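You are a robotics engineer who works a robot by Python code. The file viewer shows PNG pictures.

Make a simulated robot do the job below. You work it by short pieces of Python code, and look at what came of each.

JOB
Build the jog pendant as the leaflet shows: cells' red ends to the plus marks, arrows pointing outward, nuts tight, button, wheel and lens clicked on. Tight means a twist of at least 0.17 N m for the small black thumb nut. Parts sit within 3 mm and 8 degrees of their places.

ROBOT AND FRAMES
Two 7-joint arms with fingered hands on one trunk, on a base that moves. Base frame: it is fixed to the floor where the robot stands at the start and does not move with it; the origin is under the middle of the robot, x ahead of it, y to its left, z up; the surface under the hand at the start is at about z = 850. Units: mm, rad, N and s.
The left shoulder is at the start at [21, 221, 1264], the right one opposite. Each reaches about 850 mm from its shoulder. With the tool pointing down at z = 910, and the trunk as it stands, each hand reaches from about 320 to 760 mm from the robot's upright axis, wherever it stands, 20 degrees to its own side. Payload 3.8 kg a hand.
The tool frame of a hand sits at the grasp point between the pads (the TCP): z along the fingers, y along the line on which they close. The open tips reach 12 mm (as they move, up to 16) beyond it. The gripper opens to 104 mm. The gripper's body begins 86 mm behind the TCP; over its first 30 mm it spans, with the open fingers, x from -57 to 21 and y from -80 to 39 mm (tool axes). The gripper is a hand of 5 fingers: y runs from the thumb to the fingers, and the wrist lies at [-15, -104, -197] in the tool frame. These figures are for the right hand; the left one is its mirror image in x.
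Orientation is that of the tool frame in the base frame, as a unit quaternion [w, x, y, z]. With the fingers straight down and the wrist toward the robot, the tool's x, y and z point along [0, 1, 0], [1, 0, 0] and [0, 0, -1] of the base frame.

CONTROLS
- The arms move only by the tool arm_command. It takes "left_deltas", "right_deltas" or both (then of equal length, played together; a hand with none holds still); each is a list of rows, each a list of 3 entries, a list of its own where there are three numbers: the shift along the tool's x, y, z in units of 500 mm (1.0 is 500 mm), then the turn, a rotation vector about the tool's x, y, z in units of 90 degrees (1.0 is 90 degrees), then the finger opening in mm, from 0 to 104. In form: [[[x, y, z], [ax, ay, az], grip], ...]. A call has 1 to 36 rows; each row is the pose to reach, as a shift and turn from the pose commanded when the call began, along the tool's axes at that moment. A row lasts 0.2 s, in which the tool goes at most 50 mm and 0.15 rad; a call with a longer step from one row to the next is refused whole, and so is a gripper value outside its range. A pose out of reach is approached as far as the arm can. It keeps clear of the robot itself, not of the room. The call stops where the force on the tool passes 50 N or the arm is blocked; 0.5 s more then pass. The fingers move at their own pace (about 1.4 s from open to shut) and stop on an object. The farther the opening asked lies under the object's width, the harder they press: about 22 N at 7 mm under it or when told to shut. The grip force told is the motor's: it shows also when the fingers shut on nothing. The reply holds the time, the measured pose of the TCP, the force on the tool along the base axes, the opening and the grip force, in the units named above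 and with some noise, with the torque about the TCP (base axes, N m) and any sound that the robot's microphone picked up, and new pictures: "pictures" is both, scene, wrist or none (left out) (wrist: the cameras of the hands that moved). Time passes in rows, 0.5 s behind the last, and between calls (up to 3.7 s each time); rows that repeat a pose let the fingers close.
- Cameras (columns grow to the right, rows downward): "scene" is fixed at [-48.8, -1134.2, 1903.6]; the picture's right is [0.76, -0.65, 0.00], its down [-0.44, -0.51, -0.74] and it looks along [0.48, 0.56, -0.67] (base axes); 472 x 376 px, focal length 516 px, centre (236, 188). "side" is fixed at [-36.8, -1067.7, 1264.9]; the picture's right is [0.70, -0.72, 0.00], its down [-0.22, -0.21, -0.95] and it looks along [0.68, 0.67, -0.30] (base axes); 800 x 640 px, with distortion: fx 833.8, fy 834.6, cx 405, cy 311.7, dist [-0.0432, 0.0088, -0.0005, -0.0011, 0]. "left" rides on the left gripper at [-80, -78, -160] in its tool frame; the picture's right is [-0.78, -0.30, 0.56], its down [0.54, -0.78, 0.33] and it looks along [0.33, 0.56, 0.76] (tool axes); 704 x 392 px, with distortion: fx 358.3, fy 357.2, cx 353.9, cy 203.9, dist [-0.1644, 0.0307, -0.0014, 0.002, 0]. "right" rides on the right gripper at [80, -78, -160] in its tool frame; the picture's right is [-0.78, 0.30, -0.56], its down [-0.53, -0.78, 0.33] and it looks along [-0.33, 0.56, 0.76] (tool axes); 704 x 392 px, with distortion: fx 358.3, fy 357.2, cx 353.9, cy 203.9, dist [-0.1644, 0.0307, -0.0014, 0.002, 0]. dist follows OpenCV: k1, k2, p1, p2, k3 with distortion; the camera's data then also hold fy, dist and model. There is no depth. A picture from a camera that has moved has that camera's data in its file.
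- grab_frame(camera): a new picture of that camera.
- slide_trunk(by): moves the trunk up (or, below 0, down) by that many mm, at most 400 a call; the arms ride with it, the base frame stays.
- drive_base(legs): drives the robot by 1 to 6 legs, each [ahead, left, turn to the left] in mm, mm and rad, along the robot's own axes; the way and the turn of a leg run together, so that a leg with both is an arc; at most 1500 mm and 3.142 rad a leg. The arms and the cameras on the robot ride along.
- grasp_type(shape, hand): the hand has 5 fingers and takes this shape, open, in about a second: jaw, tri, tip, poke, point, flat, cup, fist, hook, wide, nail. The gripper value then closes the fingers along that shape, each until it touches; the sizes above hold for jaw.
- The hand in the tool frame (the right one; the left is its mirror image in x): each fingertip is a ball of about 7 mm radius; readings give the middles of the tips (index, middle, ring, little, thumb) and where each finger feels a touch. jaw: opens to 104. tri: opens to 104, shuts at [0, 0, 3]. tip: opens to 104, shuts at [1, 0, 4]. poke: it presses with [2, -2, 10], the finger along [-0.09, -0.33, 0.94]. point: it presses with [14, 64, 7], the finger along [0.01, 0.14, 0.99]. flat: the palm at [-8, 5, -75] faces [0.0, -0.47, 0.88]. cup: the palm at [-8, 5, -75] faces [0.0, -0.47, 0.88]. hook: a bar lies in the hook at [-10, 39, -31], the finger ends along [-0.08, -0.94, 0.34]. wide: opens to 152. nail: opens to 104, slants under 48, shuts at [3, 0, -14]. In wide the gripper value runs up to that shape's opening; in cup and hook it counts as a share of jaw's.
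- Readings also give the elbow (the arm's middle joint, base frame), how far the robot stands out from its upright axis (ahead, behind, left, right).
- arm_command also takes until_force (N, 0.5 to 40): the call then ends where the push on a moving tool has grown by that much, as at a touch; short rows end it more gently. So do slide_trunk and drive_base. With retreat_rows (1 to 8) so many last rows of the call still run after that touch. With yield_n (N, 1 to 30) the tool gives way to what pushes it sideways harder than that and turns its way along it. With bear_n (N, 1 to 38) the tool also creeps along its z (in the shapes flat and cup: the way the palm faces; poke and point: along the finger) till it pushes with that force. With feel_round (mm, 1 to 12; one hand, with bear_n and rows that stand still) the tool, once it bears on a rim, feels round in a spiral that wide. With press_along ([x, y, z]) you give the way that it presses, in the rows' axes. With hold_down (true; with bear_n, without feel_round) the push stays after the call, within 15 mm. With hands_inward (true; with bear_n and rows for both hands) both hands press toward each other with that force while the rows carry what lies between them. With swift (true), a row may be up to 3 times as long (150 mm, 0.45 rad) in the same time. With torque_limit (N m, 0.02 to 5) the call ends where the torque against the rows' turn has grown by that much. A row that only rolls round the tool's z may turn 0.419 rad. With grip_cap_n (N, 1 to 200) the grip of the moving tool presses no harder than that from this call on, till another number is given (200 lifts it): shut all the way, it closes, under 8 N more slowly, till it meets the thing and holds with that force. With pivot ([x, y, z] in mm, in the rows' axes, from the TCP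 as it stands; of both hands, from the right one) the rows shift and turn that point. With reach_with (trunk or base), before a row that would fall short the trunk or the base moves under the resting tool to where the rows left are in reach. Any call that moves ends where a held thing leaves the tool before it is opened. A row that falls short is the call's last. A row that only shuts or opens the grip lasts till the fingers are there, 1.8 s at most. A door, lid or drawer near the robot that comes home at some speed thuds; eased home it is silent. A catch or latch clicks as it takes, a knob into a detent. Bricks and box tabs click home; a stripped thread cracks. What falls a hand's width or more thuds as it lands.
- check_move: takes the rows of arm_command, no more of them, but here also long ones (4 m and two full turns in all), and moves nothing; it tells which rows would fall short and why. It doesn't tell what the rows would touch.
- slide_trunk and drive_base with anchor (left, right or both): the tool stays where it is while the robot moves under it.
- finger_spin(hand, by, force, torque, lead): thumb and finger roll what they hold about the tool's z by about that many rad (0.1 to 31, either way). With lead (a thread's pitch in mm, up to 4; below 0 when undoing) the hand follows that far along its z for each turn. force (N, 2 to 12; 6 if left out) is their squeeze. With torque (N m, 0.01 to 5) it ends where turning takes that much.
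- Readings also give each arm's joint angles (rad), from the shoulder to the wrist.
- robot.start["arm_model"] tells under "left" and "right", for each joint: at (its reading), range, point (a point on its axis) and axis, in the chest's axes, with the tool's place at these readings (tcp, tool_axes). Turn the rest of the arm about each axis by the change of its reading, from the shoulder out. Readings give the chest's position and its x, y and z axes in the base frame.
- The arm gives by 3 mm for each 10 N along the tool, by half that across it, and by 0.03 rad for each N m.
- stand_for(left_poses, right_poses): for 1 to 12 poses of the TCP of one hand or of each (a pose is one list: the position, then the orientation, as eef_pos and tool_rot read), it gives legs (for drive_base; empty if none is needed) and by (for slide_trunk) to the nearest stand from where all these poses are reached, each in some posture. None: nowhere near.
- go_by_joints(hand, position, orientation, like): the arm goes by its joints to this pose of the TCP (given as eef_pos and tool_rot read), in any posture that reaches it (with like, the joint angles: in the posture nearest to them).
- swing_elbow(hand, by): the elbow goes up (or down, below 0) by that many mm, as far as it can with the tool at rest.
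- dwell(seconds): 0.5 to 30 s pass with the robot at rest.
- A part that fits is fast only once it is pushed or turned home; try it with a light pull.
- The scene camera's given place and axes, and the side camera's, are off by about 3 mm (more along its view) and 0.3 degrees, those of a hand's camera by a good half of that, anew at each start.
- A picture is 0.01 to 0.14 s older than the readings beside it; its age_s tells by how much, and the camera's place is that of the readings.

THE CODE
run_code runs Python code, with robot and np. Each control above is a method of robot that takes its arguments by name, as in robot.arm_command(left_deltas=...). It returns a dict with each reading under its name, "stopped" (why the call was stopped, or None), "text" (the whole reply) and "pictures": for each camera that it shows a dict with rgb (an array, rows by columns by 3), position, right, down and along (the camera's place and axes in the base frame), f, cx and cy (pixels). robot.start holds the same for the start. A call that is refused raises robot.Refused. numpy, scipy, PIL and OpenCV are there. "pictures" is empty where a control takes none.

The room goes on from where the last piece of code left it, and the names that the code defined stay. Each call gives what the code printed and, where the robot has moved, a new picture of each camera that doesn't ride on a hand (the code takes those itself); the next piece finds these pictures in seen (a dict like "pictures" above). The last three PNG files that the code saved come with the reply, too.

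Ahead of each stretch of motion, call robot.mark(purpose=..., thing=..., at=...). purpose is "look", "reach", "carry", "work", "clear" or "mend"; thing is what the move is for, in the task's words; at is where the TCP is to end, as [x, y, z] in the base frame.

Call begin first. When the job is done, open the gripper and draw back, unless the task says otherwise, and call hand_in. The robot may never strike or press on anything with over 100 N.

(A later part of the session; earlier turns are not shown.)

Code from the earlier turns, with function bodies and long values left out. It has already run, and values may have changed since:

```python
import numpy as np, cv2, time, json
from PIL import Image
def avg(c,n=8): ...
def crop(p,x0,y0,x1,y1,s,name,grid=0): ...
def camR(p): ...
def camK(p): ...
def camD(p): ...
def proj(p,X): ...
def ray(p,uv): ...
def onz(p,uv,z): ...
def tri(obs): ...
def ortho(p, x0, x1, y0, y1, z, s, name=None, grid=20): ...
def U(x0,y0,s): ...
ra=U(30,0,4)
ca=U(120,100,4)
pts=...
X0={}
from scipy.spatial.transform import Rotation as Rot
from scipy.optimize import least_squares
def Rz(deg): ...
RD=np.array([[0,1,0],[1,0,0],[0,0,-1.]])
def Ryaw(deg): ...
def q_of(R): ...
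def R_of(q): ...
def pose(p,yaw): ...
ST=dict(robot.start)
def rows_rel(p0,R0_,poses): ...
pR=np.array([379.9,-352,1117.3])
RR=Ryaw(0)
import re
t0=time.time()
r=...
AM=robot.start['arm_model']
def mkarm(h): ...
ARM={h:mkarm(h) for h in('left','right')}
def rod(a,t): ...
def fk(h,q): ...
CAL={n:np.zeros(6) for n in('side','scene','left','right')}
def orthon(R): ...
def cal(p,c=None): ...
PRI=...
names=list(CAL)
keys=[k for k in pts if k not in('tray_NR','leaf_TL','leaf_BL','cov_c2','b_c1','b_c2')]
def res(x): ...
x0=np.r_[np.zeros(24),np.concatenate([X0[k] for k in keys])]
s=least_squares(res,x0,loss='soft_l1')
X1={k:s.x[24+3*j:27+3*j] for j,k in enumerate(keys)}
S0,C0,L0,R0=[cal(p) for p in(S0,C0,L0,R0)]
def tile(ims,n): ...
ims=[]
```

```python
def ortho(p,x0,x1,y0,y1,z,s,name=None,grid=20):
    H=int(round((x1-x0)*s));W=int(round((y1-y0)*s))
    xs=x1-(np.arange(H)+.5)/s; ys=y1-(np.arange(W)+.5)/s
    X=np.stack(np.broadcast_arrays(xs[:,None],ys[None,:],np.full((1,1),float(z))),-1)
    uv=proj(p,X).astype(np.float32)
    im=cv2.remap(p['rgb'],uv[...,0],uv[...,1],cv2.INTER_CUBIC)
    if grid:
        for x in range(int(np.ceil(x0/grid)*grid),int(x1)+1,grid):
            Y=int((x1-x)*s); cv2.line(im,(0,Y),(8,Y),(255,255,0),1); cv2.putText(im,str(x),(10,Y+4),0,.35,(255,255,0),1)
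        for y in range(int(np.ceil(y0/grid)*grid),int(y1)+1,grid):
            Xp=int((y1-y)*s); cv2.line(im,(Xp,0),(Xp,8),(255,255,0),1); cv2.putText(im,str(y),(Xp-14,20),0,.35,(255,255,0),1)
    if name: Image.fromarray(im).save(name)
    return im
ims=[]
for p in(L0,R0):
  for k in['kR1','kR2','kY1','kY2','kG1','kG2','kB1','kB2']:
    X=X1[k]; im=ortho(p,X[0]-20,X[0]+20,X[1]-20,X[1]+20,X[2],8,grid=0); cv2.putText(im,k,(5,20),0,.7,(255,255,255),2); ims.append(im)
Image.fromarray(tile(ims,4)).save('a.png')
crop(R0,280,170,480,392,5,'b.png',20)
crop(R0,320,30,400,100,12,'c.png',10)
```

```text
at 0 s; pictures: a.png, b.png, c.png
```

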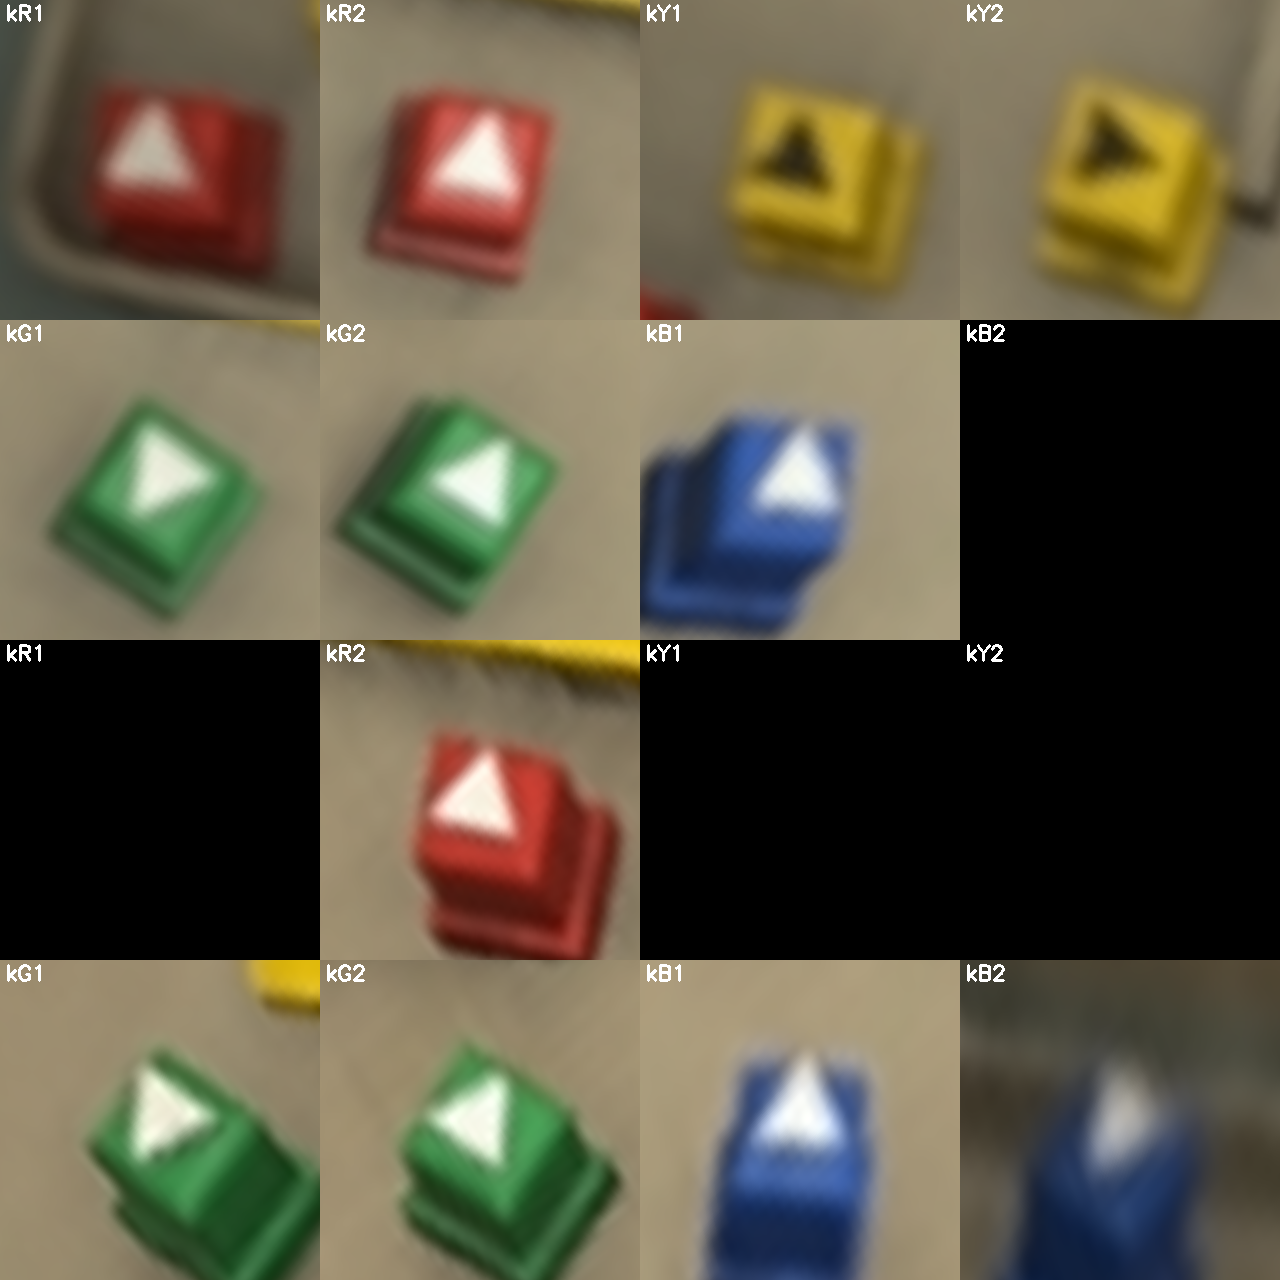

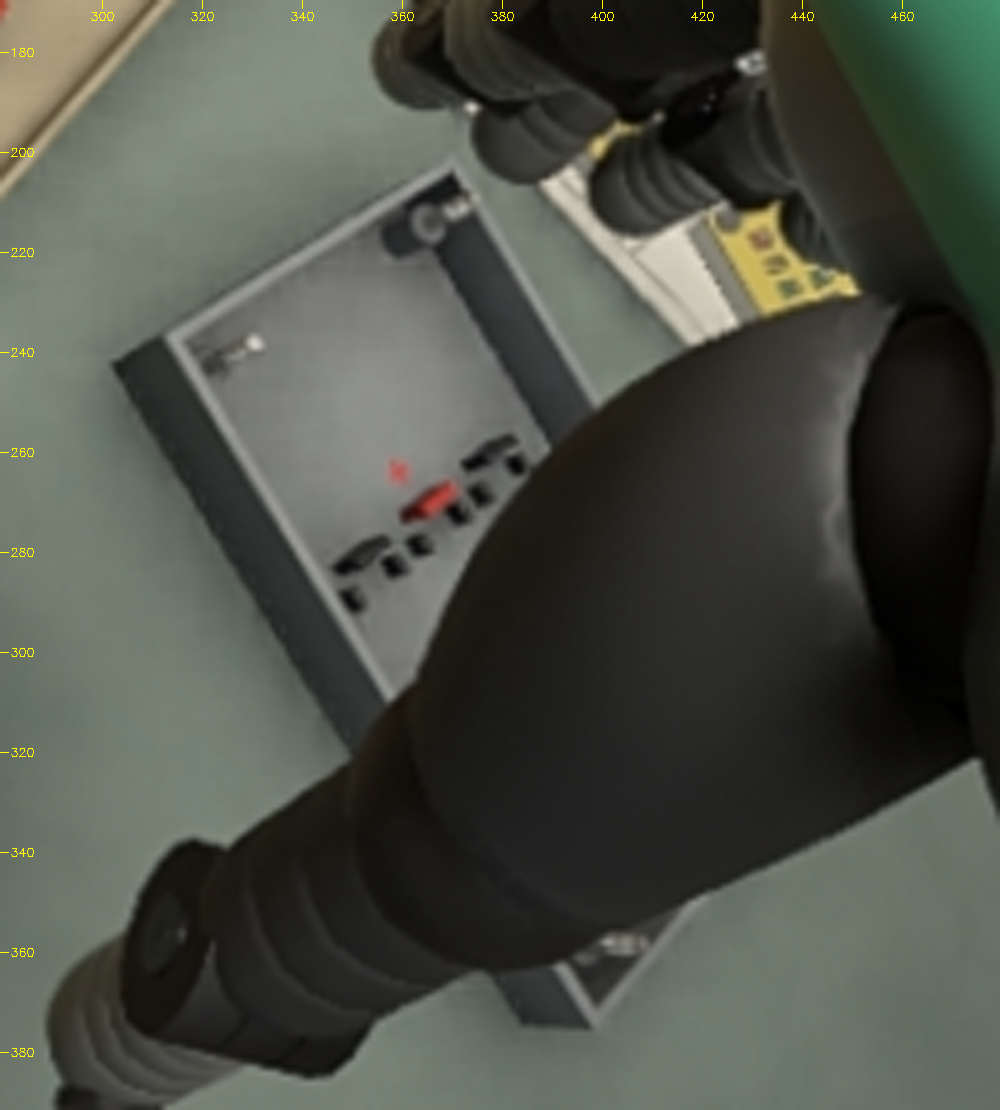

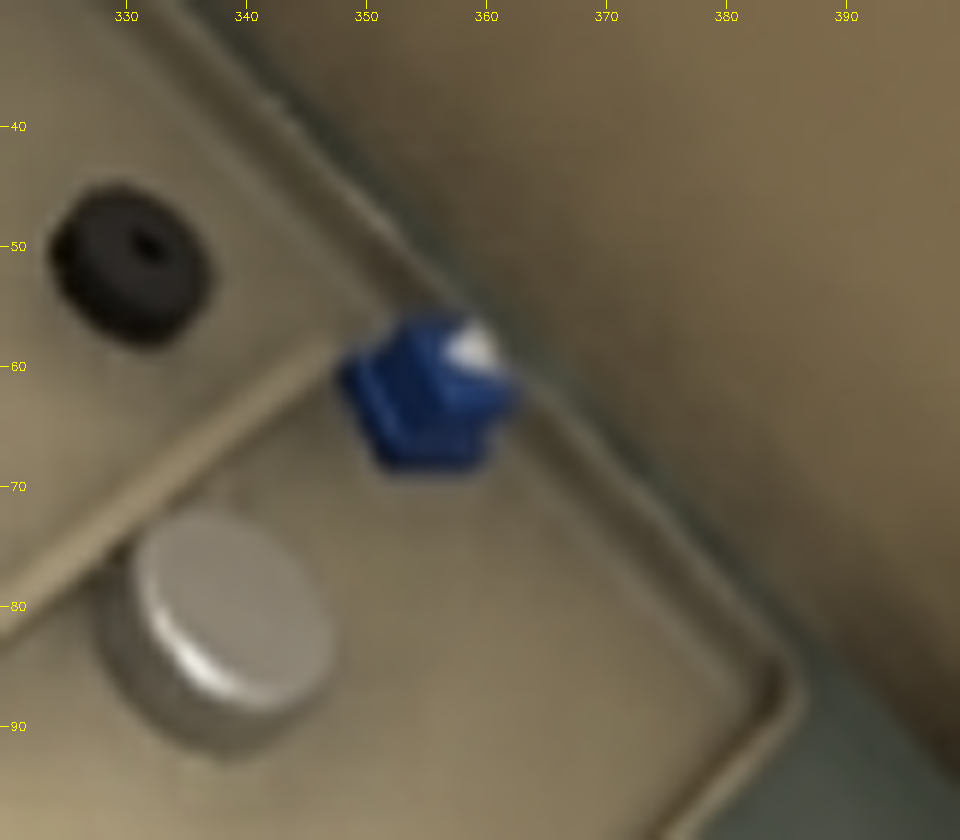

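```python
print('wall corner',onz(S0,[358,268],850), onz(C0,ca(470,12),850))
print('table corner FL',onz(S0,[35,322],850),'edge',onz(S0,[275,636],850))
print('back wall/table', onz(C0,ca(1355,905),850), onz(R0,U(320,30,12)(900,720),850))
print('leaf BR',onz(C0,ca(952,1005),852),'leaf TR',onz(C0,ca(1277,610),1117))
print('base front', [onz(C0,U(0,150,5)(X,Y),z) for X,Y in((400,870),(520,1040)) for z in(250,300,350)])
print(tri([(C0,U(0,150,5)(540,1100)),(R0,U(0,180,4)(290,760))]))
def ik(h,p,R,q0,it=60,w=None,qn=None):
    # p,R in chest axes
    A=ARM[h]; q=np.array(q0,float); lo,hi=A['rng'].T
    for i in range(it):
        pp,RR_,pt,ax=fk(h,q)
        e=np.r_[(p-pp)/300,Rot.from_matrix(R@RR_.T).as_rotvec()]
        if np.linalg.norm(e)<1e-4: break
        J=np.vstack([np.cross(ax,pp-pt).T/300,ax.T])
        free=np.ones(7,bool)
        for _ in range(3):
            Jf=J*free
            dq=Jf.T@np.linalg.solve(Jf@Jf.T+1e-3*np.eye(6),e)
            bad=((q<=lo+1e-6)&(dq<0))|((q>=hi-1e-6)&(dq>0))
            if not (bad&free).any(): break
            free&=~bad
        n=np.abs(dq).max()
        if n>.3: dq*=.3/n
        q=np.clip(q+dq,lo,hi)
    return q,np.linalg.norm(e)
def chest_model(bx,by,hd,drop):
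    Rc=Rz(hd)@Rot.from_euler('y',0.04+drop*0.0006).as_matrix()
    return np.array([bx,by,0])+Rz(hd)@np.array([-19.5+.33*drop,0,1264.8-drop]),Rc
def swivel_sols(h,chest,p,R,n=36):
    # all postures: wrist (joint 6 point) is fixed by the pose when joint 7 is chosen; sample numerically
    cp,Rc=chest; pc=Rc.T@(np.asarray(p,float)-cp); Rr=Rc.T@R
    sols=[]; rng=np.random.default_rng(0); lo,hi=ARM[h]['rng'].T
    for i in range(n):
        q,e=ik(h,pc,Rr,lo+(hi-lo)*(.15+.7*rng.random(7)))
        if e<2e-3:
            pt=fk(h,q)[2]@Rc.T+cp
            sols.append((q,pt[3],np.min(np.minimum(q-lo,hi-q))))
    return sols
ch=chest_model(75,-150,15,250)
t0=time.time()
for nm,p,ys in [('H',[500,-533,868],[-122,-90,-32,58,120,148]),('cell1',[577,-308,863],[-10,170,-190+360]),('kR2',[566,-121,868],[-100,-10,80,170]),('kR1',[588,119,868],[-96,-6,84]),('stem',[789,-16,880],[14]),('nut4',[861,-119,865],[0,30]),('kB2',[879,-352,868],[-37,0,53]),('cover',[700,-145,865],[78,-102])]:
    for y in ys:
        s=swivel_sols('right',ch,p,Ryaw(y),16)
        if s:
            b=max(s,key=lambda a:a[2]); print(nm,y,len(s),'best margin %.2f'%b[2],b[0],'elbow',b[1].round(),'elbow z range',min(a[1][2] for a in s).round(),max(a[1][2] for a in s).round())
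        else: print(nm,y,'none')
print(time.time()-t0)
```

```text
wall corner [1035.96  107.12  850.  ] [1031.82   91.03  850.  ]
table corner FL [447.5  226.69 850.  ] edge [ 261.78 -640.47  850.  ]
back wall/table [ 794.27 -967.49  850.  ] [ 913.93 -453.35  850.  ]
leaf BR [ 563.42 -853.78  852.  ] leaf TR [ 703.26 -892.39 1117.  ]
base front [array([228.09,  53.44, 250.  ]), array([219.69,  17.5 , 300.  ]), array([211.3 , -18.44, 350.  ]), array([ 224.11, -125.2 ,  250.  ]), array([ 215.83, -155.74,  300.  ]), array([ 207.56, -186.28,  350.  ])]
(array([ 202.12, -208.88,  310.1 ]), [array([ 0.1, -0. ]), array([-0.2,  0.1])])
H -122 13 best margin 0.17 [ 0.4   2.39 -0.43  2.21 -1.25  1.61 -0.48] elbow [ 268. -542. 1214.] elbow z range 815.0 1267.0
H -90 10 best margin 0.09 [ 0.98  2.15 -0.74  2.42 -1.71  1.77 -0.9 ] elbow [ 214. -606. 1124.] elbow z range 785.0 1260.0
H -32 none
H 58 10 best margin 0.26 [ 1.55  2.3  -1.31  2.05  2.3  -1.26 -1.07] elbow [ 129. -609. 1051.] elbow z range 839.0 1204.0
H 120 11 best margin 0.35 [ 0.79  2.11 -0.84  1.77 -0.59  1.66  1.06] elbow [ 242. -605. 1127.] elbow z range 985.0 1248.0
H 148 9 best margin 0.24 [ 2.28 -0.07  1.84  1.77  0.66  1.77 -0.71] elbow [ 482. -278. 1147.] elbow z range 1057.0 1147.0
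cell1 -10 none
cell1 170 11 best margin 0.29 [-0.51  2.28  0.55  1.7   2.58 -1.68 -2.29] elbow [ 429. -503. 1146.] elbow z range 1107.0 1196.0
cell1 170 11 best margin 0.29 [-0.51  2.28  0.55  1.7   2.58 -1.68 -2.29] elbow [ 429. -503. 1146.] elbow z range 1107.0 1196.0
kR2 -100 1 best margin 0.00 [ 2.21  0.32 -1.93  1.62 -1.12  2.01  0.05] elbow [ 501. -333. 1121.] elbow z range 1121.0 1121.0
kR2 -10 7 best margin 0.26 [ 2.62  0.57 -2.17  2.25 -1.67  1.33 -1.14] elbow [ 443. -421. 1192.] elbow z range 987.0 1192.0
kR2 80 10 best margin 0.33 [ 0.94  0.65 -0.43  2.13  1.31 -1.68 -0.13] elbow [ 452. -450.  851.] elbow z range 796.0 1184.0
kR2 170 5 best margin 0.33 [ 2.35  0.48 -2.23  1.51 -0.41  1.55  1.12] elbow [ 487. -386. 1142.] elbow z range 1097.0 1142.0
kR1 -96 none
kR1 -6 3 best margin 0.26 [ 1.9  -0.07 -1.55  1.36 -2.08  1.74 -1.41] elbow [ 494. -214. 1047.] elbow z range 1045.0 1187.0
kR1 84 5 best margin 0.66 [ 1.84  0.26 -1.51  1.43  1.66 -1.02 -0.03] elbow [ 522. -306. 1034.] elbow z range 854.0 1207.0
stem 14 6 best margin 0.63 [ 1.73  0.34 -1.3   1.21 -2.18  1.38 -2.28] elbow [ 524. -330. 1006.] elbow z range 892.0 1173.0
nut4 0 6 best margin 0.61 [ 1.7   0.43 -1.26  1.05 -2.25  1.35 -2.29] elbow [ 523. -358.  998.] elbow z range 912.0 1140.0
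nut4 30 10 best margin 0.71 [ 1.52  0.42 -0.87  1.02  0.94 -1.29  0.15] elbow [ 520. -361.  961.] elbow z range 911.0 1129.0
kB2 -37 12 best margin 0.45 [ 1.66  0.75 -1.19  1.1   0.76 -1.55  1.15] elbow [ 501. -450.  994.] elbow z range 922.0 1150.0
kB2 0 11 best margin 0.91 [ 1.91  0.94 -1.64  1.19  1.3  -1.1   0.57] elbow [ 474. -499. 1035.] elbow z range 887.0 1156.0
kB2 53 10 best margin 0.57 [ 1.64  0.69 -0.86  0.6   1.47 -1.4  -0.85] elbow [ 506. -439.  997.] elbow z range 972.0 1092.0
cover 78 9 best margin 0.49 [ 1.22  0.7  -0.64  1.61  1.42 -1.52 -0.44] elbow [ 482. -450.  907.] elbow z range 898.0 1172.0
cover -102 1 best margin 0.00 [ 2.14  0.2  -2.07  1.07 -1.29  2.01 -0.41] elbow [ 506. -298. 1101.] elbow z range 1101.0 1101.0
19.490602731704712
at 0 s; pictures: none, as the robot has not moved
```

```python
Z={}
for h in ARM:
    p,R,pt,ax=fk(h,np.zeros(7)); Z[h]=dict(S=pt[1],E=pt[3]-pt[1],W=pt[5]-pt[3],R=orthon(R),t=p-pt[5],s2=np.sign(ax[1][0]),s3=np.sign(ax[2][2]),s5=np.sign(ax[4][2]),s7=np.sign(ax[6][2]))
PH=np.radians(np.arange(0,360,4.))
def Ry_(a): c,s=np.cos(a),np.sin(a); return np.array([[c,0,s],[0,1,0],[-s,0,c]])
def aik(h,chest,p,R,branch=-1):
    cp,Rc=chest; z=Z[h]; pc=Rc.T@(np.asarray(p,float)-cp); Rt=Rc.T@R@z['R'].T
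    W=pc-Rt@z['t']; v=W-z['S']; d=np.linalg.norm(v)
    a=np.linalg.norm(z['E']);b=np.linalg.norm(z['W']); c=(d*d-a*a-b*b)/(2*a*b)
    if abs(c)>1: return None
    off=np.arccos(z['E']@z['W']/a/b); q4=np.arccos(c)+off
    R4=Ry_(-q4); v0=z['E']+R4@z['W']; v0/=np.linalg.norm(v0); u=v/d
    e0=z['E']-v0*(z['E']@v0); e0/=np.linalg.norm(e0); B0=np.c_[v0,e0,np.cross(v0,e0)]
    dn=Rc.T@np.array([0,0,-1.]); e1=dn-u*(dn@u); e1/=np.linalg.norm(e1); e2=np.cross(u,e1)*(1 if h=='left' else -1)
    e=np.cos(PH)[:,None]*e1+np.sin(PH)[:,None]*e2
    B=np.stack([np.tile(u,(len(PH),1)),e,np.cross(u,e)],-1); R3=B@B0.T
    eu=Rot.from_matrix(R3).as_euler('YXZ'); 
    out=[]
    Rw=np.transpose(R3@R4,(0,2,1))@Rt; ew=Rot.from_matrix(Rw).as_euler('ZYZ')
    wr=lambda a:(a+np.pi)%(2*np.pi)-np.pi
    if branch>0: ew=np.c_[wr(ew[:,0]+np.pi),-ew[:,1],wr(ew[:,2]+np.pi)]
    lo,hi=ARM[h]['rng'].T
    best=None
    for e_ in (eu,np.c_[wr(eu[:,0]+np.pi),wr(np.pi-eu[:,1]),wr(eu[:,2]+np.pi)]):
        q=np.c_[-e_[:,0],e_[:,1]*z['s2'],e_[:,2]*z['s3'],np.full(len(PH),q4),ew[:,0]*z['s5'],-ew[:,1],ew[:,2]*z['s7']]
        m=np.minimum(q-lo,hi-q); m[:,3]=np.minimum(hi[3]-q4,q4-off-.2); out.append((q,m.min(1)))
    el=(z['S']+R3@z['E'])@Rc.T+cp
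    return out,el
import warnings; warnings.filterwarnings('ignore')
ch0=(np.array(ST['chest position']),orthon(np.array(ST['chest axes']).T))
o,el=aik('right',ch0,pR,RR); i=np.argmin(np.linalg.norm(el-ST['right_elbow'],axis=1)); print(np.degrees(PH[i]),o[0][0][i],o[1][0][i],el[i])
o,el=aik('left',ch0,ST['left_eef_pos'],RR); i=np.argmin(np.linalg.norm(el-ST['left_elbow'],axis=1)); print(np.degrees(PH[i]),o[0][0][i],o[1][0][i],el[i])
NT=np.array([.978,-.208])
def best(h,ch,p,yaw,branch=-1,R=None):
    r=aik(h,ch,p,Ryaw(yaw) if R is None else R,branch)
    if r is None: return -1,None,None
    o,el=r; ok=((el[:,2]>940)|(el[:,:2]@NT<320))&(PH<np.radians(200))
    m=np.maximum(o[0][1],o[1][1]); m=np.where(ok,m,-1); i=np.argmax(m)
    return m[i],o[0 if o[0][1][i]>=o[1][1][i] else 1][0][i],el[i]
for st in [(0,0,0,0),(75,-75,0,150),(75,-75,15,300),(75,-150,0,100),(75,-150,0,200),(60,-200,0,200),(60,-200,0,100),(40,-300,0,200),(40,-300,0,100),(30,-350,-12,150),(0,-450,0,150)]:
    ch=chest_model(*st)
    print(st,' '.join('%d:%.2f'%(y,best('right',ch,[500,-533,875],y)[0]) for y in(-122,-90,-32,10,58,85,120,148)))
```

```text
112.0 [-2.54  1.08  2.59  2.34  1.53 -0.78  0.66] [ 0.6   2.06 -0.55  2.34  1.53 -0.78  0.66] [ -24.28 -485.   1382.75]
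24.000000000000004 [ 0.98  0.01 -0.5   1.73  0.17 -1.98  0.55] [-2.16  3.13  2.64  1.73  0.17 -1.98  0.55] [ 271.79  211.4  1112.54]
(0, 0, 0, 0) -122:0.38 -90:0.70 -32:1.05 10:0.80 58:-1.00 85:-1.00 120:-1.00 148:-1.00
(75, -75, 0, 150) -122:0.35 -90:0.44 -32:0.28 10:0.46 58:0.73 85:0.55 120:0.38 148:0.30
(75, -75, 15, 300) -122:0.19 -90:0.23 -32:0.19 10:0.35 58:0.35 85:0.31 120:0.17 148:0.13
(75, -150, 0, 100) -122:0.16 -90:0.39 -32:0.23 10:0.35 58:0.69 85:0.71 120:0.46 148:0.32
(75, -150, 0, 200) -122:0.22 -90:0.29 -32:0.07 10:0.21 58:0.55 85:0.59 120:0.39 148:0.33
(60, -200, 0, 200) -122:0.13 -90:0.32 -32:0.06 10:0.15 58:0.47 85:0.64 120:0.43 148:0.33
(60, -200, 0, 100) -122:0.08 -90:0.29 -32:0.22 10:0.31 58:0.62 85:0.77 120:0.53 148:0.37
(40, -300, 0, 200) -122:0.02 -90:0.25 -32:0.11 10:0.10 58:0.37 85:0.56 120:0.52 148:0.37
(40, -300, 0, 100) -122:0.01 -90:0.26 -32:0.27 10:0.26 58:0.53 85:0.74 120:0.62 148:0.47
(30, -350, -12, 150) -122:0.12 -90:0.34 -32:0.43 10:0.37 58:0.61 85:0.84 120:0.57 148:0.38
(0, -450, 0, 150) -122:0.04 -90:0.25 -32:0.50 10:0.36 58:0.54 85:0.74 120:0.67 148:0.45
at 0 s; pictures: none, as the robot has not moved
```

```python
T={'c1':([577,-308,863],-10),'c2':([690,-260,863],-10),'c3':([595,18,863],-10),'board':([835,-5,865],76),
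'R1':([588,119,868],84),'R2':([566,-121,868],-10),'Y1':([612,91,868],-10),'Y2':([688,42,868],72),'G1':([577,-61,868],-37),'G2':([549,-172,868],-33),'B1':([700,-317,868],-5),'B2':([879,-352,868],-40),
'cov':([700,-145,863],78),'n4':([861,-119,865],15),'n3':([856,-301,865],0),'H-32':([500,-533,880],-32),'Hn-32':([490,-510,885],-32),'H148':([500,-533,880],148),'nutNL':([412,-593,892],10)}
for b in [(75,-75,0),(75,-75,8),(75,-75,15),(85,-40,8),(85,-40,15),(70,-120,8),(70,-120,15),(90,0,15),(90,0,25)]:
    print(b)
    for drop in (120,200,300):
        ch=chest_model(*b,drop)
        print('  ',drop,' '.join('%s:%.2f'%(k,best('right',ch,p,y)[0]) for k,(p,y) in T.items()).replace('-1.00','--').replace(':0.',':.'))
```

```text
(75, -75, 0)
   120 c1:.36 c2:.83 c3:.51 board:-- R1:.41 R2:.49 Y1:.24 Y2:.44 G1:.50 G2:.44 B1:.87 B2:-- cov:.66 n4:-- n3:-0.12 H-32:.32 Hn-32:.24 H148:.26 nutNL:.48
   200 c1:.22 c2:.68 c3:.51 board:-- R1:.47 R2:.36 Y1:.27 Y2:.55 G1:.52 G2:.32 B1:.72 B2:-- cov:.88 n4:.04 n3:.44 H-32:.22 Hn-32:.14 H148:.26 nutNL:.43
   300 c1:.17 c2:.60 c3:.52 board:-- R1:.49 R2:.33 Y1:.28 Y2:.60 G1:.41 G2:.29 B1:.64 B2:.27 cov:.79 n4:.39 n3:.64 H-32:.22 Hn-32:.15 H148:.13 nutNL:.37
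(75, -75, 8)
   120 c1:.25 c2:.69 c3:.62 board:-- R1:.64 R2:.36 Y1:.44 Y2:.72 G1:.47 G2:.32 B1:.74 B2:-- cov:.87 n4:.07 n3:.42 H-32:.26 Hn-32:.17 H148:.31 nutNL:.47
   200 c1:.11 c2:.55 c3:.59 board:-- R1:.69 R2:.24 Y1:.45 Y2:.81 G1:.46 G2:.20 B1:.60 B2:.36 cov:.91 n4:.49 n3:.69 H-32:.17 Hn-32:.09 H148:.26 nutNL:.43
   300 c1:.07 c2:.48 c3:.51 board:-- R1:.72 R2:.20 Y1:.46 Y2:.86 G1:.36 G2:.16 B1:.53 B2:.57 cov:.80 n4:.68 n3:.84 H-32:.20 Hn-32:.12 H148:.14 nutNL:.30
(75, -75, 15)
   120 c1:.16 c2:.59 c3:.58 board:-- R1:.83 R2:.26 Y1:.57 Y2:.91 G1:.45 G2:.22 B1:.63 B2:.28 cov:.99 n4:.45 n3:.64 H-32:.22 Hn-32:.13 H148:.32 nutNL:.48
   200 c1:.03 c2:.45 c3:.56 board:-- R1:.89 R2:.13 Y1:.58 Y2:1.03 G1:.42 G2:.09 B1:.50 B2:.59 cov:.92 n4:.71 n3:.85 H-32:.16 Hn-32:.07 H148:.26 nutNL:.37
   300 c1:.01 c2:.38 c3:.47 board:.27 R1:.80 R2:.10 Y1:.50 Y2:.93 G1:.32 G2:.06 B1:.45 B2:.62 cov:.80 n4:.85 n3:.81 H-32:.20 Hn-32:.13 H148:.12 nutNL:.23
(85, -40, 8)
   120 c1:.23 c2:.65 c3:.60 board:-- R1:.77 R2:.27 Y1:.54 Y2:.85 G1:.46 G2:.23 B1:.71 B2:-0.04 cov:.94 n4:.33 n3:.49 H-32:.32 Hn-32:.23 H148:.26 nutNL:.50
   200 c1:.10 c2:.51 c3:.55 board:-- R1:.82 R2:.14 Y1:.54 Y2:.94 G1:.45 G2:.10 B1:.58 B2:.45 cov:.89 n4:.63 n3:.74 H-32:.24 Hn-32:.16 H148:.21 nutNL:.42
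   300 c1:.06 c2:.44 c3:.50 board:.11 R1:.81 R2:.11 Y1:.53 Y2:.93 G1:.34 G2:.07 B1:.51 B2:.63 cov:.78 n4:.79 n3:.84 H-32:.27 Hn-32:.19 H148:.09 nutNL:.28
(85, -40, 15)
   120 c1:.15 c2:.54 c3:.56 board:-- R1:.90 R2:.17 Y1:.58 Y2:1.04 G1:.41 G2:.13 B1:.62 B2:.38 cov:.97 n4:.59 n3:.69 H-32:.29 Hn-32:.20 H148:.24 nutNL:.48
   200 c1:.02 c2:.41 c3:.43 board:.18 R1:.75 R2:.04 Y1:.56 Y2:.92 G1:.33 G2:.00 B1:.49 B2:.65 cov:.88 n4:.82 n3:.89 H-32:.24 Hn-32:.15 H148:.19 nutNL:.35
   300 c1:.01 c2:.35 c3:.38 board:.47 R1:.68 R2:.01 Y1:.50 Y2:.82 G1:.29 G2:-0.02 B1:.44 B2:.61 cov:.77 n4:.86 n3:.82 H-32:.29 Hn-32:.21 H148:.06 nutNL:.21
(70, -120, 8)
   120 c1:.27 c2:.74 c3:.52 board:-- R1:.47 R2:.47 Y1:.27 Y2:.53 G1:.48 G2:.43 B1:.75 B2:-- cov:.81 n4:-- n3:.38 H-32:.17 Hn-32:.10 H148:.40 nutNL:.32
   200 c1:.13 c2:.59 c3:.53 board:-- R1:.53 R2:.35 Y1:.31 Y2:.65 G1:.49 G2:.31 B1:.61 B2:.29 cov:.94 n4:.32 n3:.66 H-32:.08 Hn-32:.01 H148:.32 nutNL:.28
   300 c1:.09 c2:.52 c3:.52 board:-- R1:.56 R2:.31 Y1:.33 Y2:.71 G1:.38 G2:.27 B1:.54 B2:.53 cov:.82 n4:.55 n3:.82 H-32:.10 Hn-32:.04 H148:.16 nutNL:.30
(70, -120, 15)
   120 c1:.17 c2:.62 c3:.58 board:-- R1:.67 R2:.37 Y1:.45 Y2:.75 G1:.44 G2:.32 B1:.64 B2:.21 cov:.97 n4:.27 n3:.61 H-32:.13 Hn-32:.05 H148:.40 nutNL:.32
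   200 c1:.04 c2:.48 c3:.56 board:-- R1:.74 R2:.24 Y1:.47 Y2:.88 G1:.43 G2:.20 B1:.51 B2:.55 cov:.96 n4:.60 n3:.83 H-32:.05 Hn-32:-0.03 H148:.32 nutNL:.30
   300 c1:.01 c2:.41 c3:.50 board:-- R1:.77 R2:.20 Y1:.47 Y2:.93 G1:.34 G2:.16 B1:.45 B2:.58 cov:.83 n4:.77 n3:.82 H-32:.09 Hn-32:.02 H148:.15 nutNL:.26
(90, 0, 15)
   120 c1:.17 c2:.54 c3:.44 board:-- R1:.78 R2:.10 Y1:.58 Y2:.99 G1:.35 G2:.07 B1:.64 B2:.37 cov:.93 n4:.66 n3:.67 H-32:.41 Hn-32:.31 H148:.15 nutNL:.47
   200 c1:.06 c2:.41 c3:.31 board:.35 R1:.64 R2:-0.03 Y1:.56 Y2:.83 G1:.23 G2:-0.06 B1:.52 B2:.64 cov:.86 n4:.88 n3:.87 H-32:.36 Hn-32:.26 H148:.10 nutNL:.34
   300 c1:.05 c2:.36 c3:.27 board:.57 R1:.57 R2:-0.05 Y1:.47 Y2:.75 G1:.19 G2:-0.08 B1:.48 B2:.62 cov:.70 n4:.86 n3:.81 H-32:.30 Hn-32:.28 H148:.03 nutNL:.20
(90, 0, 25)
   120 c1:.10 c2:.43 c3:.29 board:.39 R1:.61 R2:-0.03 Y1:.52 Y2:.81 G1:.20 G2:-0.06 B1:.55 B2:.63 cov:.88 n4:.89 n3:.85 H-32:.42 Hn-32:.32 H148:.12 nutNL:.39
   200 c1:.01 c2:.32 c3:.16 board:.66 R1:.47 R2:-0.16 Y1:.39 Y2:.66 G1:.08 G2:-0.19 B1:.45 B2:.77 cov:.75 n4:.99 n3:1.01 H-32:.40 Hn-32:.30 H148:.06 nutNL:.30
   300 c1:.03 c2:.29 c3:.12 board:.76 R1:.41 R2:-0.16 Y1:.35 Y2:.59 G1:.04 G2:-0.19 B1:.43 B2:.69 cov:.69 n4:.78 n3:.86 H-32:.29 Hn-32:.25 H148:.10 nutNL:.13
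at 0 s; pictures: none, as the robot has not moved
```

```python
def emu(st,wps):
    cp,Rc=chest_model(*st); M=ch0[1]@Rc.T
    return [(ch0[0]+M@(np.asarray(p,float)-cp),M@Ryaw(y),30) for p,y in wps]
def short(t): return t.split('\n')[0][:420]
seqs={'cell-mid':[([577,-308,920],-10),([577,-308,867],-10),([577,-308,930],-10),([550,-400,950],45),([520,-480,950],100),([500,-533,930],149),([500,-533,867],149),([500,-533,940],149),([580,-420,950],70),([690,-260,920],-10),([690,-260,867],-10),([690,-260,940],-10),([525,-548,930],-31),([525,-548,867],-31),([525,-548,940],-31),([595,18,930],-10),([595,18,867],-10),([595,18,930],-10),([474,-518,930],-31),([474,-518,867],-31)],
'cover':[([700,-145,930],78),([700,-145,862],78),([700,-145,940],78),([600,-340,950],113),([500,-533,930],149),([500,-533,885],149)]}
for st in [(78,-80,0,130),(78,-80,6,130),(78,-80,6,180),(70,-120,6,130),(60,-100,6,130),(78,-80,14,130)]:
    for k,w in seqs.items():
        print(st,k,short(robot.check_move(right_deltas=rows_rel(pR,RR,emu(st,w)))['text']))
pL=np.array([528.4,37.4,1160.3])
for end in([200,210,720],[180,230,700],[230,200,760]):
    print(end,short(robot.check_move(left_deltas=rows_rel(pL,RR,[([420,110,1070],RR,60),([300,180,930],RR,40),(end,RR,40)]))['text']))
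```

```text
(78, -80, 0, 130) cell-mid right hand would fall short: row 16, 17, 18, 19 (row 16: the arm would meet the other arm; short by 71.0 mm and 0.052 rad; another posture of the arm reaches the last pose; with reach_with the robot looks for a place from which the rows are in reach)
(78, -80, 0, 130) cover every row is in reach
(78, -80, 6, 130) cell-mid right hand would fall short: row 16, 17, 18, 19 (row 16: the arm would meet the other arm; short by 31.0 mm and 0.017 rad; another posture of the arm reaches the last pose; with reach_with the robot looks for a place from which the rows are in reach)
(78, -80, 6, 130) cover every row is in reach
(78, -80, 6, 180) cell-mid right hand would fall short: row 6, 7, 8, 9, 16, 17, 18, 19, 20 (row 6: joint 3, 6 at its end (1 is at the shoulder); short by 19.0 mm and 0.262 rad; another posture of the arm reaches the last pose; with reach_with the robot looks for a place from which the rows are in reach)
(78, -80, 6, 180) cover every row is in reach
(70, -120, 6, 130) cell-mid right hand would fall short: row 16, 17, 18, 19 (row 16: the arm would meet the other arm; short by 76.0 mm and 0.052 rad; another posture of the arm reaches the last pose; with reach_with the robot looks for a place from which the rows are in reach)
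(70, -120, 6, 130) cover every row is in reach
(60, -100, 6, 130) cell-mid right hand would fall short: row 16, 17, 18, 19 (row 16: the arm would meet the other arm; short by 59.0 mm and 0.035 rad; another posture of the arm reaches the last pose; with reach_with the robot looks for a place from which the rows are in reach)
(60, -100, 6, 130) cover every row is in reach
(78, -80, 14, 130) cell-mid right hand would fall short: row 19, 20 (row 19: joint 4 at its end (1 is at the shoulder); short by 288.0 mm and 0.192 rad; another posture of the arm reaches the last pose; with reach_with the robot looks for a place from which the rows are in reach)
(78, -80, 14, 130) cover every row is in reach
[200, 210, 720] left hand would fall short: row 2, 3 (row 2: joint 4 at its end (1 is at the shoulder); short by 100.0 mm and 0.0 rad; another posture of the arm reaches the last pose; with reach_with the robot looks for a place from which the rows are in reach)
[180, 230, 700] left hand would fall short: row 2, 3 (row 2: joint 4 at its end (1 is at the shoulder); short by 100.0 mm and 0.0 rad; another posture of the arm reaches the last pose; with reach_with the robot looks for a place from which the rows are in reach)
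[230, 200, 760] left hand would fall short: row 2, 3 (row 2: joint 4 at its end (1 is at the shoulder); short by 100.0 mm and 0.0 rad; another posture of the arm reaches the last pose; with reach_with the robot looks for a place from which the rows are in reach)
at 0 s; pictures: scene, side
```

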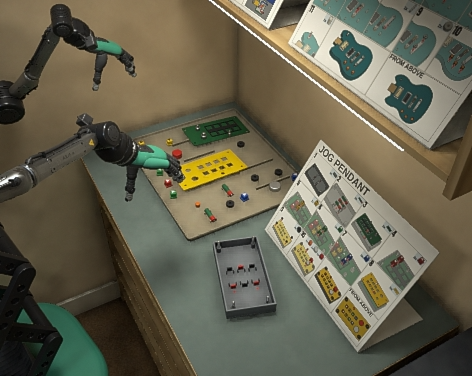

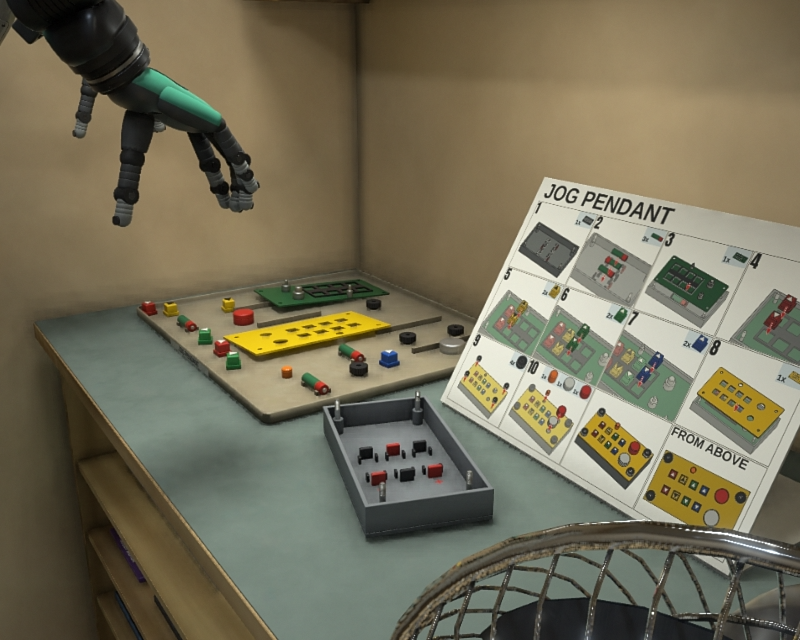

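```python
MW=np.array([.211,.977])
def handpts(h):
    s=1 if h=='right' else -1
    P_=[[24,66,10],[-35,68,8],[-52,66,-15],[8,-68,10],[-8,-68,10],[24,60,-60],[-58,55,-60],[21,39,-100],[-57,39,-100],[21,-80,-100],[-57,-80,-100]]
    P_+=[[80+a,-78+b,-160+c] for a in(-22,22) for b in(-22,22) for c in(-25,10)]
    P_=np.array(P_,float); P_[:,0]*=s; return P_
def body(h,ch,q):
    p,R,pt,ax=fk(h,q); cp,Rc=ch
    hp=(handpts(h)@R.T+p)@Rc.T+cp
    J=pt@Rc.T+cp
    arm=np.array([J[3],(J[3]+J[5])/2,J[5],J[6]])
    return hp,arm,Rc@p+cp,Rc@R
qL0=np.array(ST['left_joint angles'])
def score(q):
    m=[]
    for t in np.linspace(0.1,1,10):
        hp,arm,p,R=body('left',ch0,qL0+(q-qL0)*t)
        tab=np.maximum(387-hp[:,:2]@NT,hp[:,2]-850).min()
        wall=min((316-hp[:,:2]@MW).min(),(316-45-arm[:,:2]@MW).min())
        m+=[tab-20,wall]
    m.append(hp[:,1].min()-100); m.append(200-(hp[:,:2]@NT).max()+20)
    return min(m),m
rng=np.random.default_rng(1); qb=np.array([-1.0,0.05,-0.2,2.4,0,-1.2,0]); sb_=score(qb)[0]; print(sb_)
lo=np.array([-1.05,-.1,-.6,1.6,-1,-1.7,-1.6]);hi=np.array([-.5,.3,.6,2.42,1,0,1.6])
for i in range(1500):
    q=np.clip(qb+rng.normal(size=7)*.12*rng.random()*(rng.random(7)<.6),lo,hi); s_=score(q)[0]
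    if s_>sb_: qb,sb_=q,s_
print(qb,sb_,np.round(score(qb)[1]))
for t in np.linspace(0,1,6):
    hp,arm,p,R=body('left',ch0,qL0+(qb-qL0)*t); print(p.round(),arm[0].round(),hp.min(0).round(),hp.max(0).round())
print(R)
```

```text
-55.96975686323057
[-1.02 -0.07  0.08  2.42 -0.13 -1.7  -0.24] 7.343923421954514 [205.  18. 134.  28.  67.  39.   7.  51.   7.  56.  43.  46. 110.  37. 179.  29. 241.  19. 304.   7.  24. 157.]
[ 526.   37. 1159.] [ 270.  208. 1110.] [ 426.  -65. 1149.] [ 594.   95. 1344.]
[ 475.   59. 1027.] [ 192.  207. 1026.] [ 401.  -33. 1004.] [ 546.  125. 1232.]
[389.  93. 913.] [ 88. 207. 978.] [322.   5. 877.] [ 467.  163. 1129.]
[270. 139. 829.] [-27. 206. 974.] [207.  46. 783.] [ 361.  205. 1045.]
[129. 194. 789.] [-135.  205. 1015.] [ 73.  87. 736.] [231. 251. 992.]
[-17. 255. 804.] [-219.  204. 1095.] [-63. 124. 741.] [ 98. 302. 982.]
[[ 0.16  0.53 -0.83]
 [ 0.98 -0.02  0.17]
 [ 0.07 -0.85 -0.53]]
at 0 s; pictures: none, as the robot has not moved
```

```python
def show(qs):
    q0=qL0
    for q in qs:
        q=np.array(q); tabs=[];walls=[]
        for t in np.linspace(0,1,21):
            hp,arm,p,R=body('left',ch0,q0+(q-q0)*t)
            tabs.append(np.maximum(387-hp[:,:2]@NT,hp[:,2]-850).min()); walls.append(min((316-hp[:,:2]@MW).min(),(316-45-arm[:,:2]@MW).min()))
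        print(q,'tab',round(min(tabs)),'wall',round(min(walls)),'tcp',p.round(),'elbow',arm[0].round(),hp.min(0).round(),hp.max(0).round(),'z',R[:,2])
        q0=q
show([[-1.0,0.0,-0.1,2.4,0,-1.2,0]])
show([[-1.05,0.0,-0.1,2.45,0,-1.3,0]])
show([[-1.05,0.0,-0.05,2.45,0,-1.45,0]])
show([[-0.6,0.0,-0.15,2.42,0,-1.1,0],[-0.85,0.0,-0.05,1.9,0,-0.6,0]])
```

```text
[-1.   0.  -0.1  2.4  0.  -1.2  0. ] tab -6 wall 10 tcp [ 96. 160. 773.] elbow [-217.  219. 1090.] [ 31.  71. 731.] [181. 229. 991.] z [-0.47 -0.05 -0.88]
[-1.05  0.   -0.1   2.45  0.   -1.3   0.  ] tab -6 wall 10 tcp [ 66. 162. 786.] elbow [-225.  219. 1102.] [  4.  73. 739.] [ 156.  230. 1003.] z [-0.55 -0.05 -0.83]
[-1.05  0.   -0.05  2.45  0.   -1.45  0.  ] tab 5 wall 10 tcp [ 34. 185. 789.] elbow [-225.  220. 1102.] [-23.  89. 736.] [132. 248. 998.] z [-0.67 -0.02 -0.74]
[-0.6   0.   -0.15  2.42  0.   -1.1   0.  ] tab 18 wall 10 tcp [302. 136. 862.] elbow [-131.  217. 1012.] [185.  56. 848.] [ 374.  211. 1053.] z [ 0.03 -0.09 -1.  ]
[-0.85  0.   -0.05  1.9   0.   -0.6   0.  ] tab 52 wall 43 tcp [129. 179. 642.] elbow [-188.  220. 1057.] [ 60.  84. 617.] [200. 242. 849.] z [-0.23 -0.03 -0.97]
at 0 s; pictures: none, as the robot has not moved
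```

```python
def sc2(qm,qe):
    m=[]
    for a,b in((qL0,qm),(qm,qe)):
        for t in np.linspace(0.125,1,8):
            hp,arm,p,R=body('left',ch0,a+(b-a)*t)
            m+=[np.maximum(387-hp[:,:2]@NT,hp[:,2]-850).min(), 20+min((316-hp[:,:2]@MW).min(),(316-45-arm[:,:2]@MW).min())]
    return min(m)
qe=np.array([-0.85,0.02,0.0,1.95,0,-0.65,0]); qm=np.array([-0.7,0,-.15,2.42,0,-1.0,0]); b_=sc2(qm,qe)
for i in range(700):
    q=np.clip(qm+rng.normal(size=7)*.1*rng.random()*(rng.random(7)<.6),[-1.05,-.1,-.4,2,-.3,-1.6,-.4],[-.3,.1,.1,2.45,.3,-.3,.4]); s_=sc2(q,qe)
    if s_>b_: qm,b_=q,s_
print(b_); show([qm,qe])
```

```text
29.608568374795937
[-0.62 -0.1  -0.27  2.39  0.01 -0.93  0.  ] tab 33 wall 10 tcp [321.  64. 887.] elbow [-134.  185. 1016.] [179.  12. 862.] [ 394.  154. 1077.] z [ 0.15 -0.27 -0.95]
[-0.85  0.02  0.    1.95  0.   -0.65  0.  ] tab 27 wall 10 tcp [139. 212. 654.] elbow [-188.  227. 1057.] [ 71. 108. 629.] [211. 269. 857.] z [-0.23  0.02 -0.97]
at 0 s; pictures: none, as the robot has not moved
```

```python
LOG=[]
def upd(r):
    for k,v in r.items():
        if k not in('pictures','text'): ST[k]=v
    LOG.append({k:v for k,v in r.items() if k!='pictures'})
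    return r
def chest(): return np.array(ST['chest position'],float),orthon(np.array(ST['chest axes'],float).T)
robot.mark(purpose='clear',thing='idle left hand, out of the way of the tray',at=[139,212,654])
for q in(qm,qe):
    hp,arm,p,R=body('left',ch0,q)
    r=upd(robot.go_by_joints(hand='left',position=p.tolist(),orientation=q_of(orthon(R)),like=q.tolist()))
    print(r['text'])
    if r['stopped'] or np.abs(np.array(r['left_joint angles'])-q).max()>.25: break
```

```text
time_s: 3.1
left_eef_pos: [320.7, 64.6, 886.5]
left_tool_rot: [0.154, 0.742, 0.652, -0.03]
left_force: [0.3, -0.3, -0.4]
left_ft_torque: [-0.01, 0.03, -0.02]
left_grip_width: 103.9
left_grip_force: 0.0
left_shape: jaw
left_fingertips: [[-6.0, 58.6, 2.8], [11.5, 58.7, 4.0], [28.2, 60.0, 0.1], [43.0, 57.4, -19.4], [-0.5, -58.8, 1.8]]
left_joint angles: [-0.586, 0.031, -0.298, 2.395, -0.017, -0.923, 0.155]
left_elbow: [-126.8, 220.8, 1012.2]
right_eef_pos: [379.8, -353.3, 1116.4]
right_tool_rot: [0.0, 0.707, 0.707, 0.001]
right_force: [-0.6, 0.4, 0.4]
right_ft_torque: [0.01, -0.01, 0.0]
right_grip_width: 103.4
right_grip_force: 0.1
right_shape: jaw
right_fingertips: [[5.5, 57.6, 3.5], [-11.6, 58.8, 4.2], [-27.4, 59.0, -0.8], [-43.4, 56.9, -19.1], [-0.7, -58.7, 2.6]]
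right_joint angles: [0.583, 2.08, -0.546, 2.344, 1.529, -0.761, 0.67]
right_elbow: [-26.8, -483.0, 1386.7]
trunk travel left (down, up): [-336.0, 120.0]
robot x, y, heading: [-4.0, 1.2, 0.007]
stands out: [456.0, 316.0, 300.0, 560.0]
chest position: [-20.0, 0.4, 1265.3]
chest axes: [[0.9992, 0.0, -0.0392], [0.0, 1.0, 0.0001], [0.0392, -0.0001, 0.9992]]
Traceback (most recent call last):
  File "code19", line 12, in <module>
    r=upd(robot.go_by_joints(hand='left',position=p.tolist(),orientation=q_of(orthon(R)),like=q.tolist()))
          ~~~~~~~~~~~~~~~~~~^^^^^^^^^^^^^^^^^^^^^^^^^^^^^^^^^^^^^^^^^^^^^^^^^^^^^^^^^^^^^^^^^^^^^^^^^^^^^
Refused: it found no way there; nothing moved
at 3 s; pictures: scene, side
```

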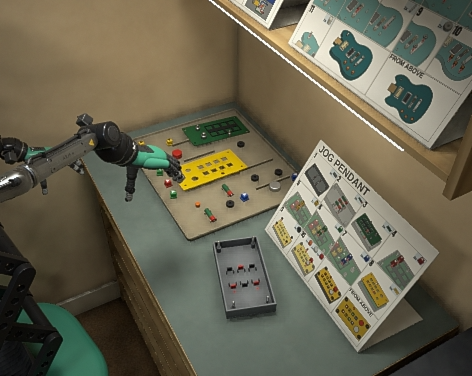

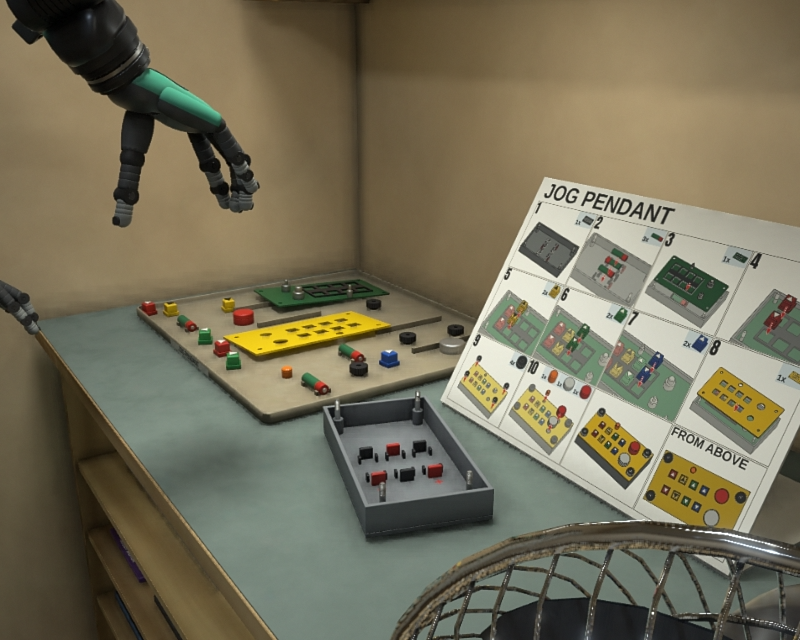

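```python
CAMT={'right':(np.array([80,-78,-160.]),None),'left':(np.array([-80,-78,-160.]),None)}
# camera axes in the tool frame, from the start pictures
def tool_from_cam(p):
    raw=p.get('raw',p); Rc=orthon(np.array([raw['right'],raw['down'],raw['along']],float)).T
    t,Rt=CAMT[p['name']]; R=Rc@Rt.T
    return np.array(raw['position'],float)-R@t,R
for h,sg in(('right',1),('left',-1)):
    al=np.array([-.3346*sg,.5551,.7616]); 
    Rc=orthon(np.array([R0['raw']['right'],R0['raw']['down'],R0['raw']['along']])).T if h=='right' else orthon(np.array([L0['raw']['right'],L0['raw']['down'],L0['raw']['along']])).T
    print(h,np.round(RD.T@Rc,4).T.tolist())
pL=np.array(ST['left_eef_pos']); RL=R_of(ST['left_tool_rot'])
for end,yaw in(([139,212,654],0),([170,215,720],0),([200,215,720],0),([200,215,780],0),([170,200,720],40),([200,180,720],60),([150,230,760],0),([200,240,700],0)):
    print(end,yaw,short(robot.check_move(left_deltas=rows_rel(pL,RL,[([260,130,840],Ryaw(yaw/2),60),(end,Ryaw(yaw),40)]))['text']))
```

```text
right [[-0.7773, 0.2948, -0.5558], [-0.5328, -0.7782, 0.3324], [-0.3346, 0.5545, 0.762]]
left [[-0.7754, -0.296, 0.5578], [0.5352, -0.7768, 0.3319], [0.335, 0.5559, 0.7607]]
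[139, 212, 654] 0 left hand would fall short: row 2 (row 2: the arm would meet the robot's body; short by 173.0 mm and 0.0 rad; another posture of the arm reaches the last pose; with reach_with the robot looks for a place from which the rows are in reach)
[170, 215, 720] 0 left hand would fall short: row 2 (row 2: the arm would meet the robot's body; short by 108.0 mm and 0.0 rad; another posture of the arm reaches the last pose; with reach_with the robot looks for a place from which the rows are in reach)
[200, 215, 720] 0 every row is in reach
[200, 215, 780] 0 every row is in reach
[170, 200, 720] 40 left hand would fall short: row 2 (row 2: the arm would meet the robot's body; short by 93.0 mm and 0.192 rad; no clear posture reaches the last pose from here; it does with the base -71.0 mm ahead and 71.0 to the left; with reach_with the robot looks for a place from which the rows are in reach)
[200, 180, 720] 60 every row is in reach
[150, 230, 760] 0 every row is in reach
[200, 240, 700] 0 every row is in reach
at 3 s; pictures: scene, side
```

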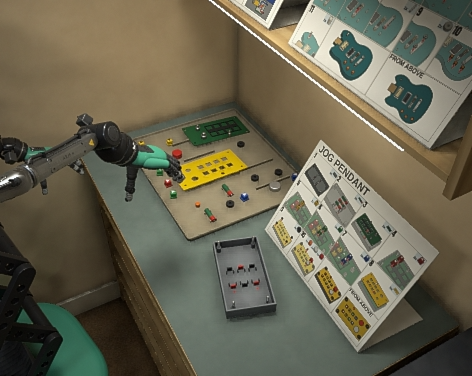

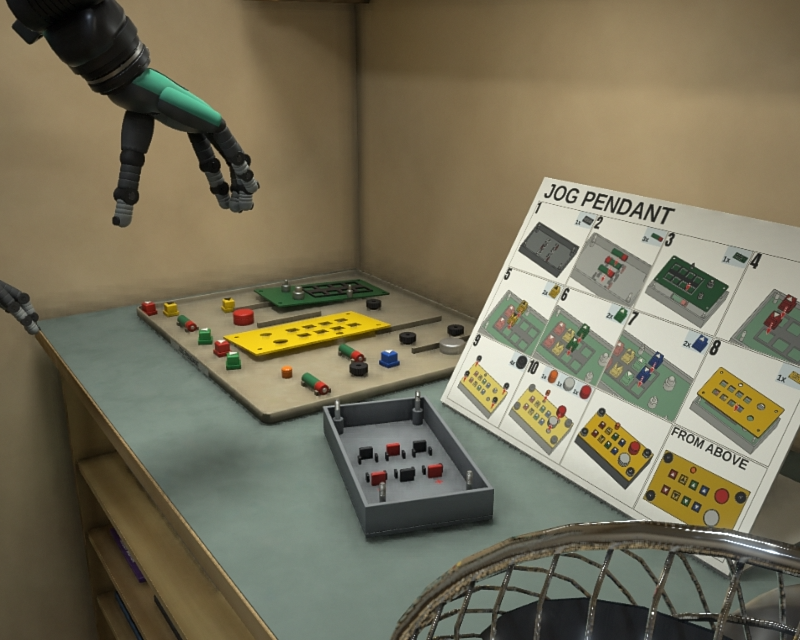

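```python
cs_=U(0,150,5)
for X,Y in((375,830),(605,735)):
    w=onz(C0,cs_(X,Y),0); print(w,w[:2]@MW)
qL0=np.array(ST['left_joint angles'])
for q7 in(1.4,-1.4):
    show([[-0.95,0.0,0.03,2.25,0,-1.0,q7]])
show([[-0.95,0.02,0.0,2.25,0,-1.05,1.2]])
show([[-0.95,0.02,0.0,2.25,0,-1.05,-1.2]])
```

```text
[273.32 283.12  -0.  ] 334.2761207869259
[475.42 238.24   0.  ] 333.0728073887758
[-0.95  0.    0.03  2.25  0.   -1.    1.4 ] tab 31 wall 0 tcp [162. 200. 739.] elbow [-208.  222. 1078.] [ 74. 138. 687.] [226. 297. 967.] z [ 0.12 -0.57 -0.81]
[-0.95  0.    0.03  2.25  0.   -1.   -1.4 ] tab 29 wall -31 tcp [132. 269. 733.] elbow [-208.  222. 1078.] [-13. 174. 681.] [199. 329. 919.] z [ 0.1   0.61 -0.78]
[-0.95  0.02  0.    2.25  0.   -1.05  1.2 ] tab 31 wall 6 tcp [142. 187. 734.] elbow [-207.  227. 1078.] [ 63. 128. 686.] [221. 293. 960.] z [-0.06 -0.55 -0.83]
[-0.95  0.02  0.    2.25  0.   -1.05 -1.2 ] tab 30 wall -10 tcp [116. 253. 729.] elbow [-207.  227. 1078.] [-12. 154. 681.] [193. 313. 923.] z [-0.04  0.57 -0.82]
at 3 s; pictures: none, as the robot has not moved
```

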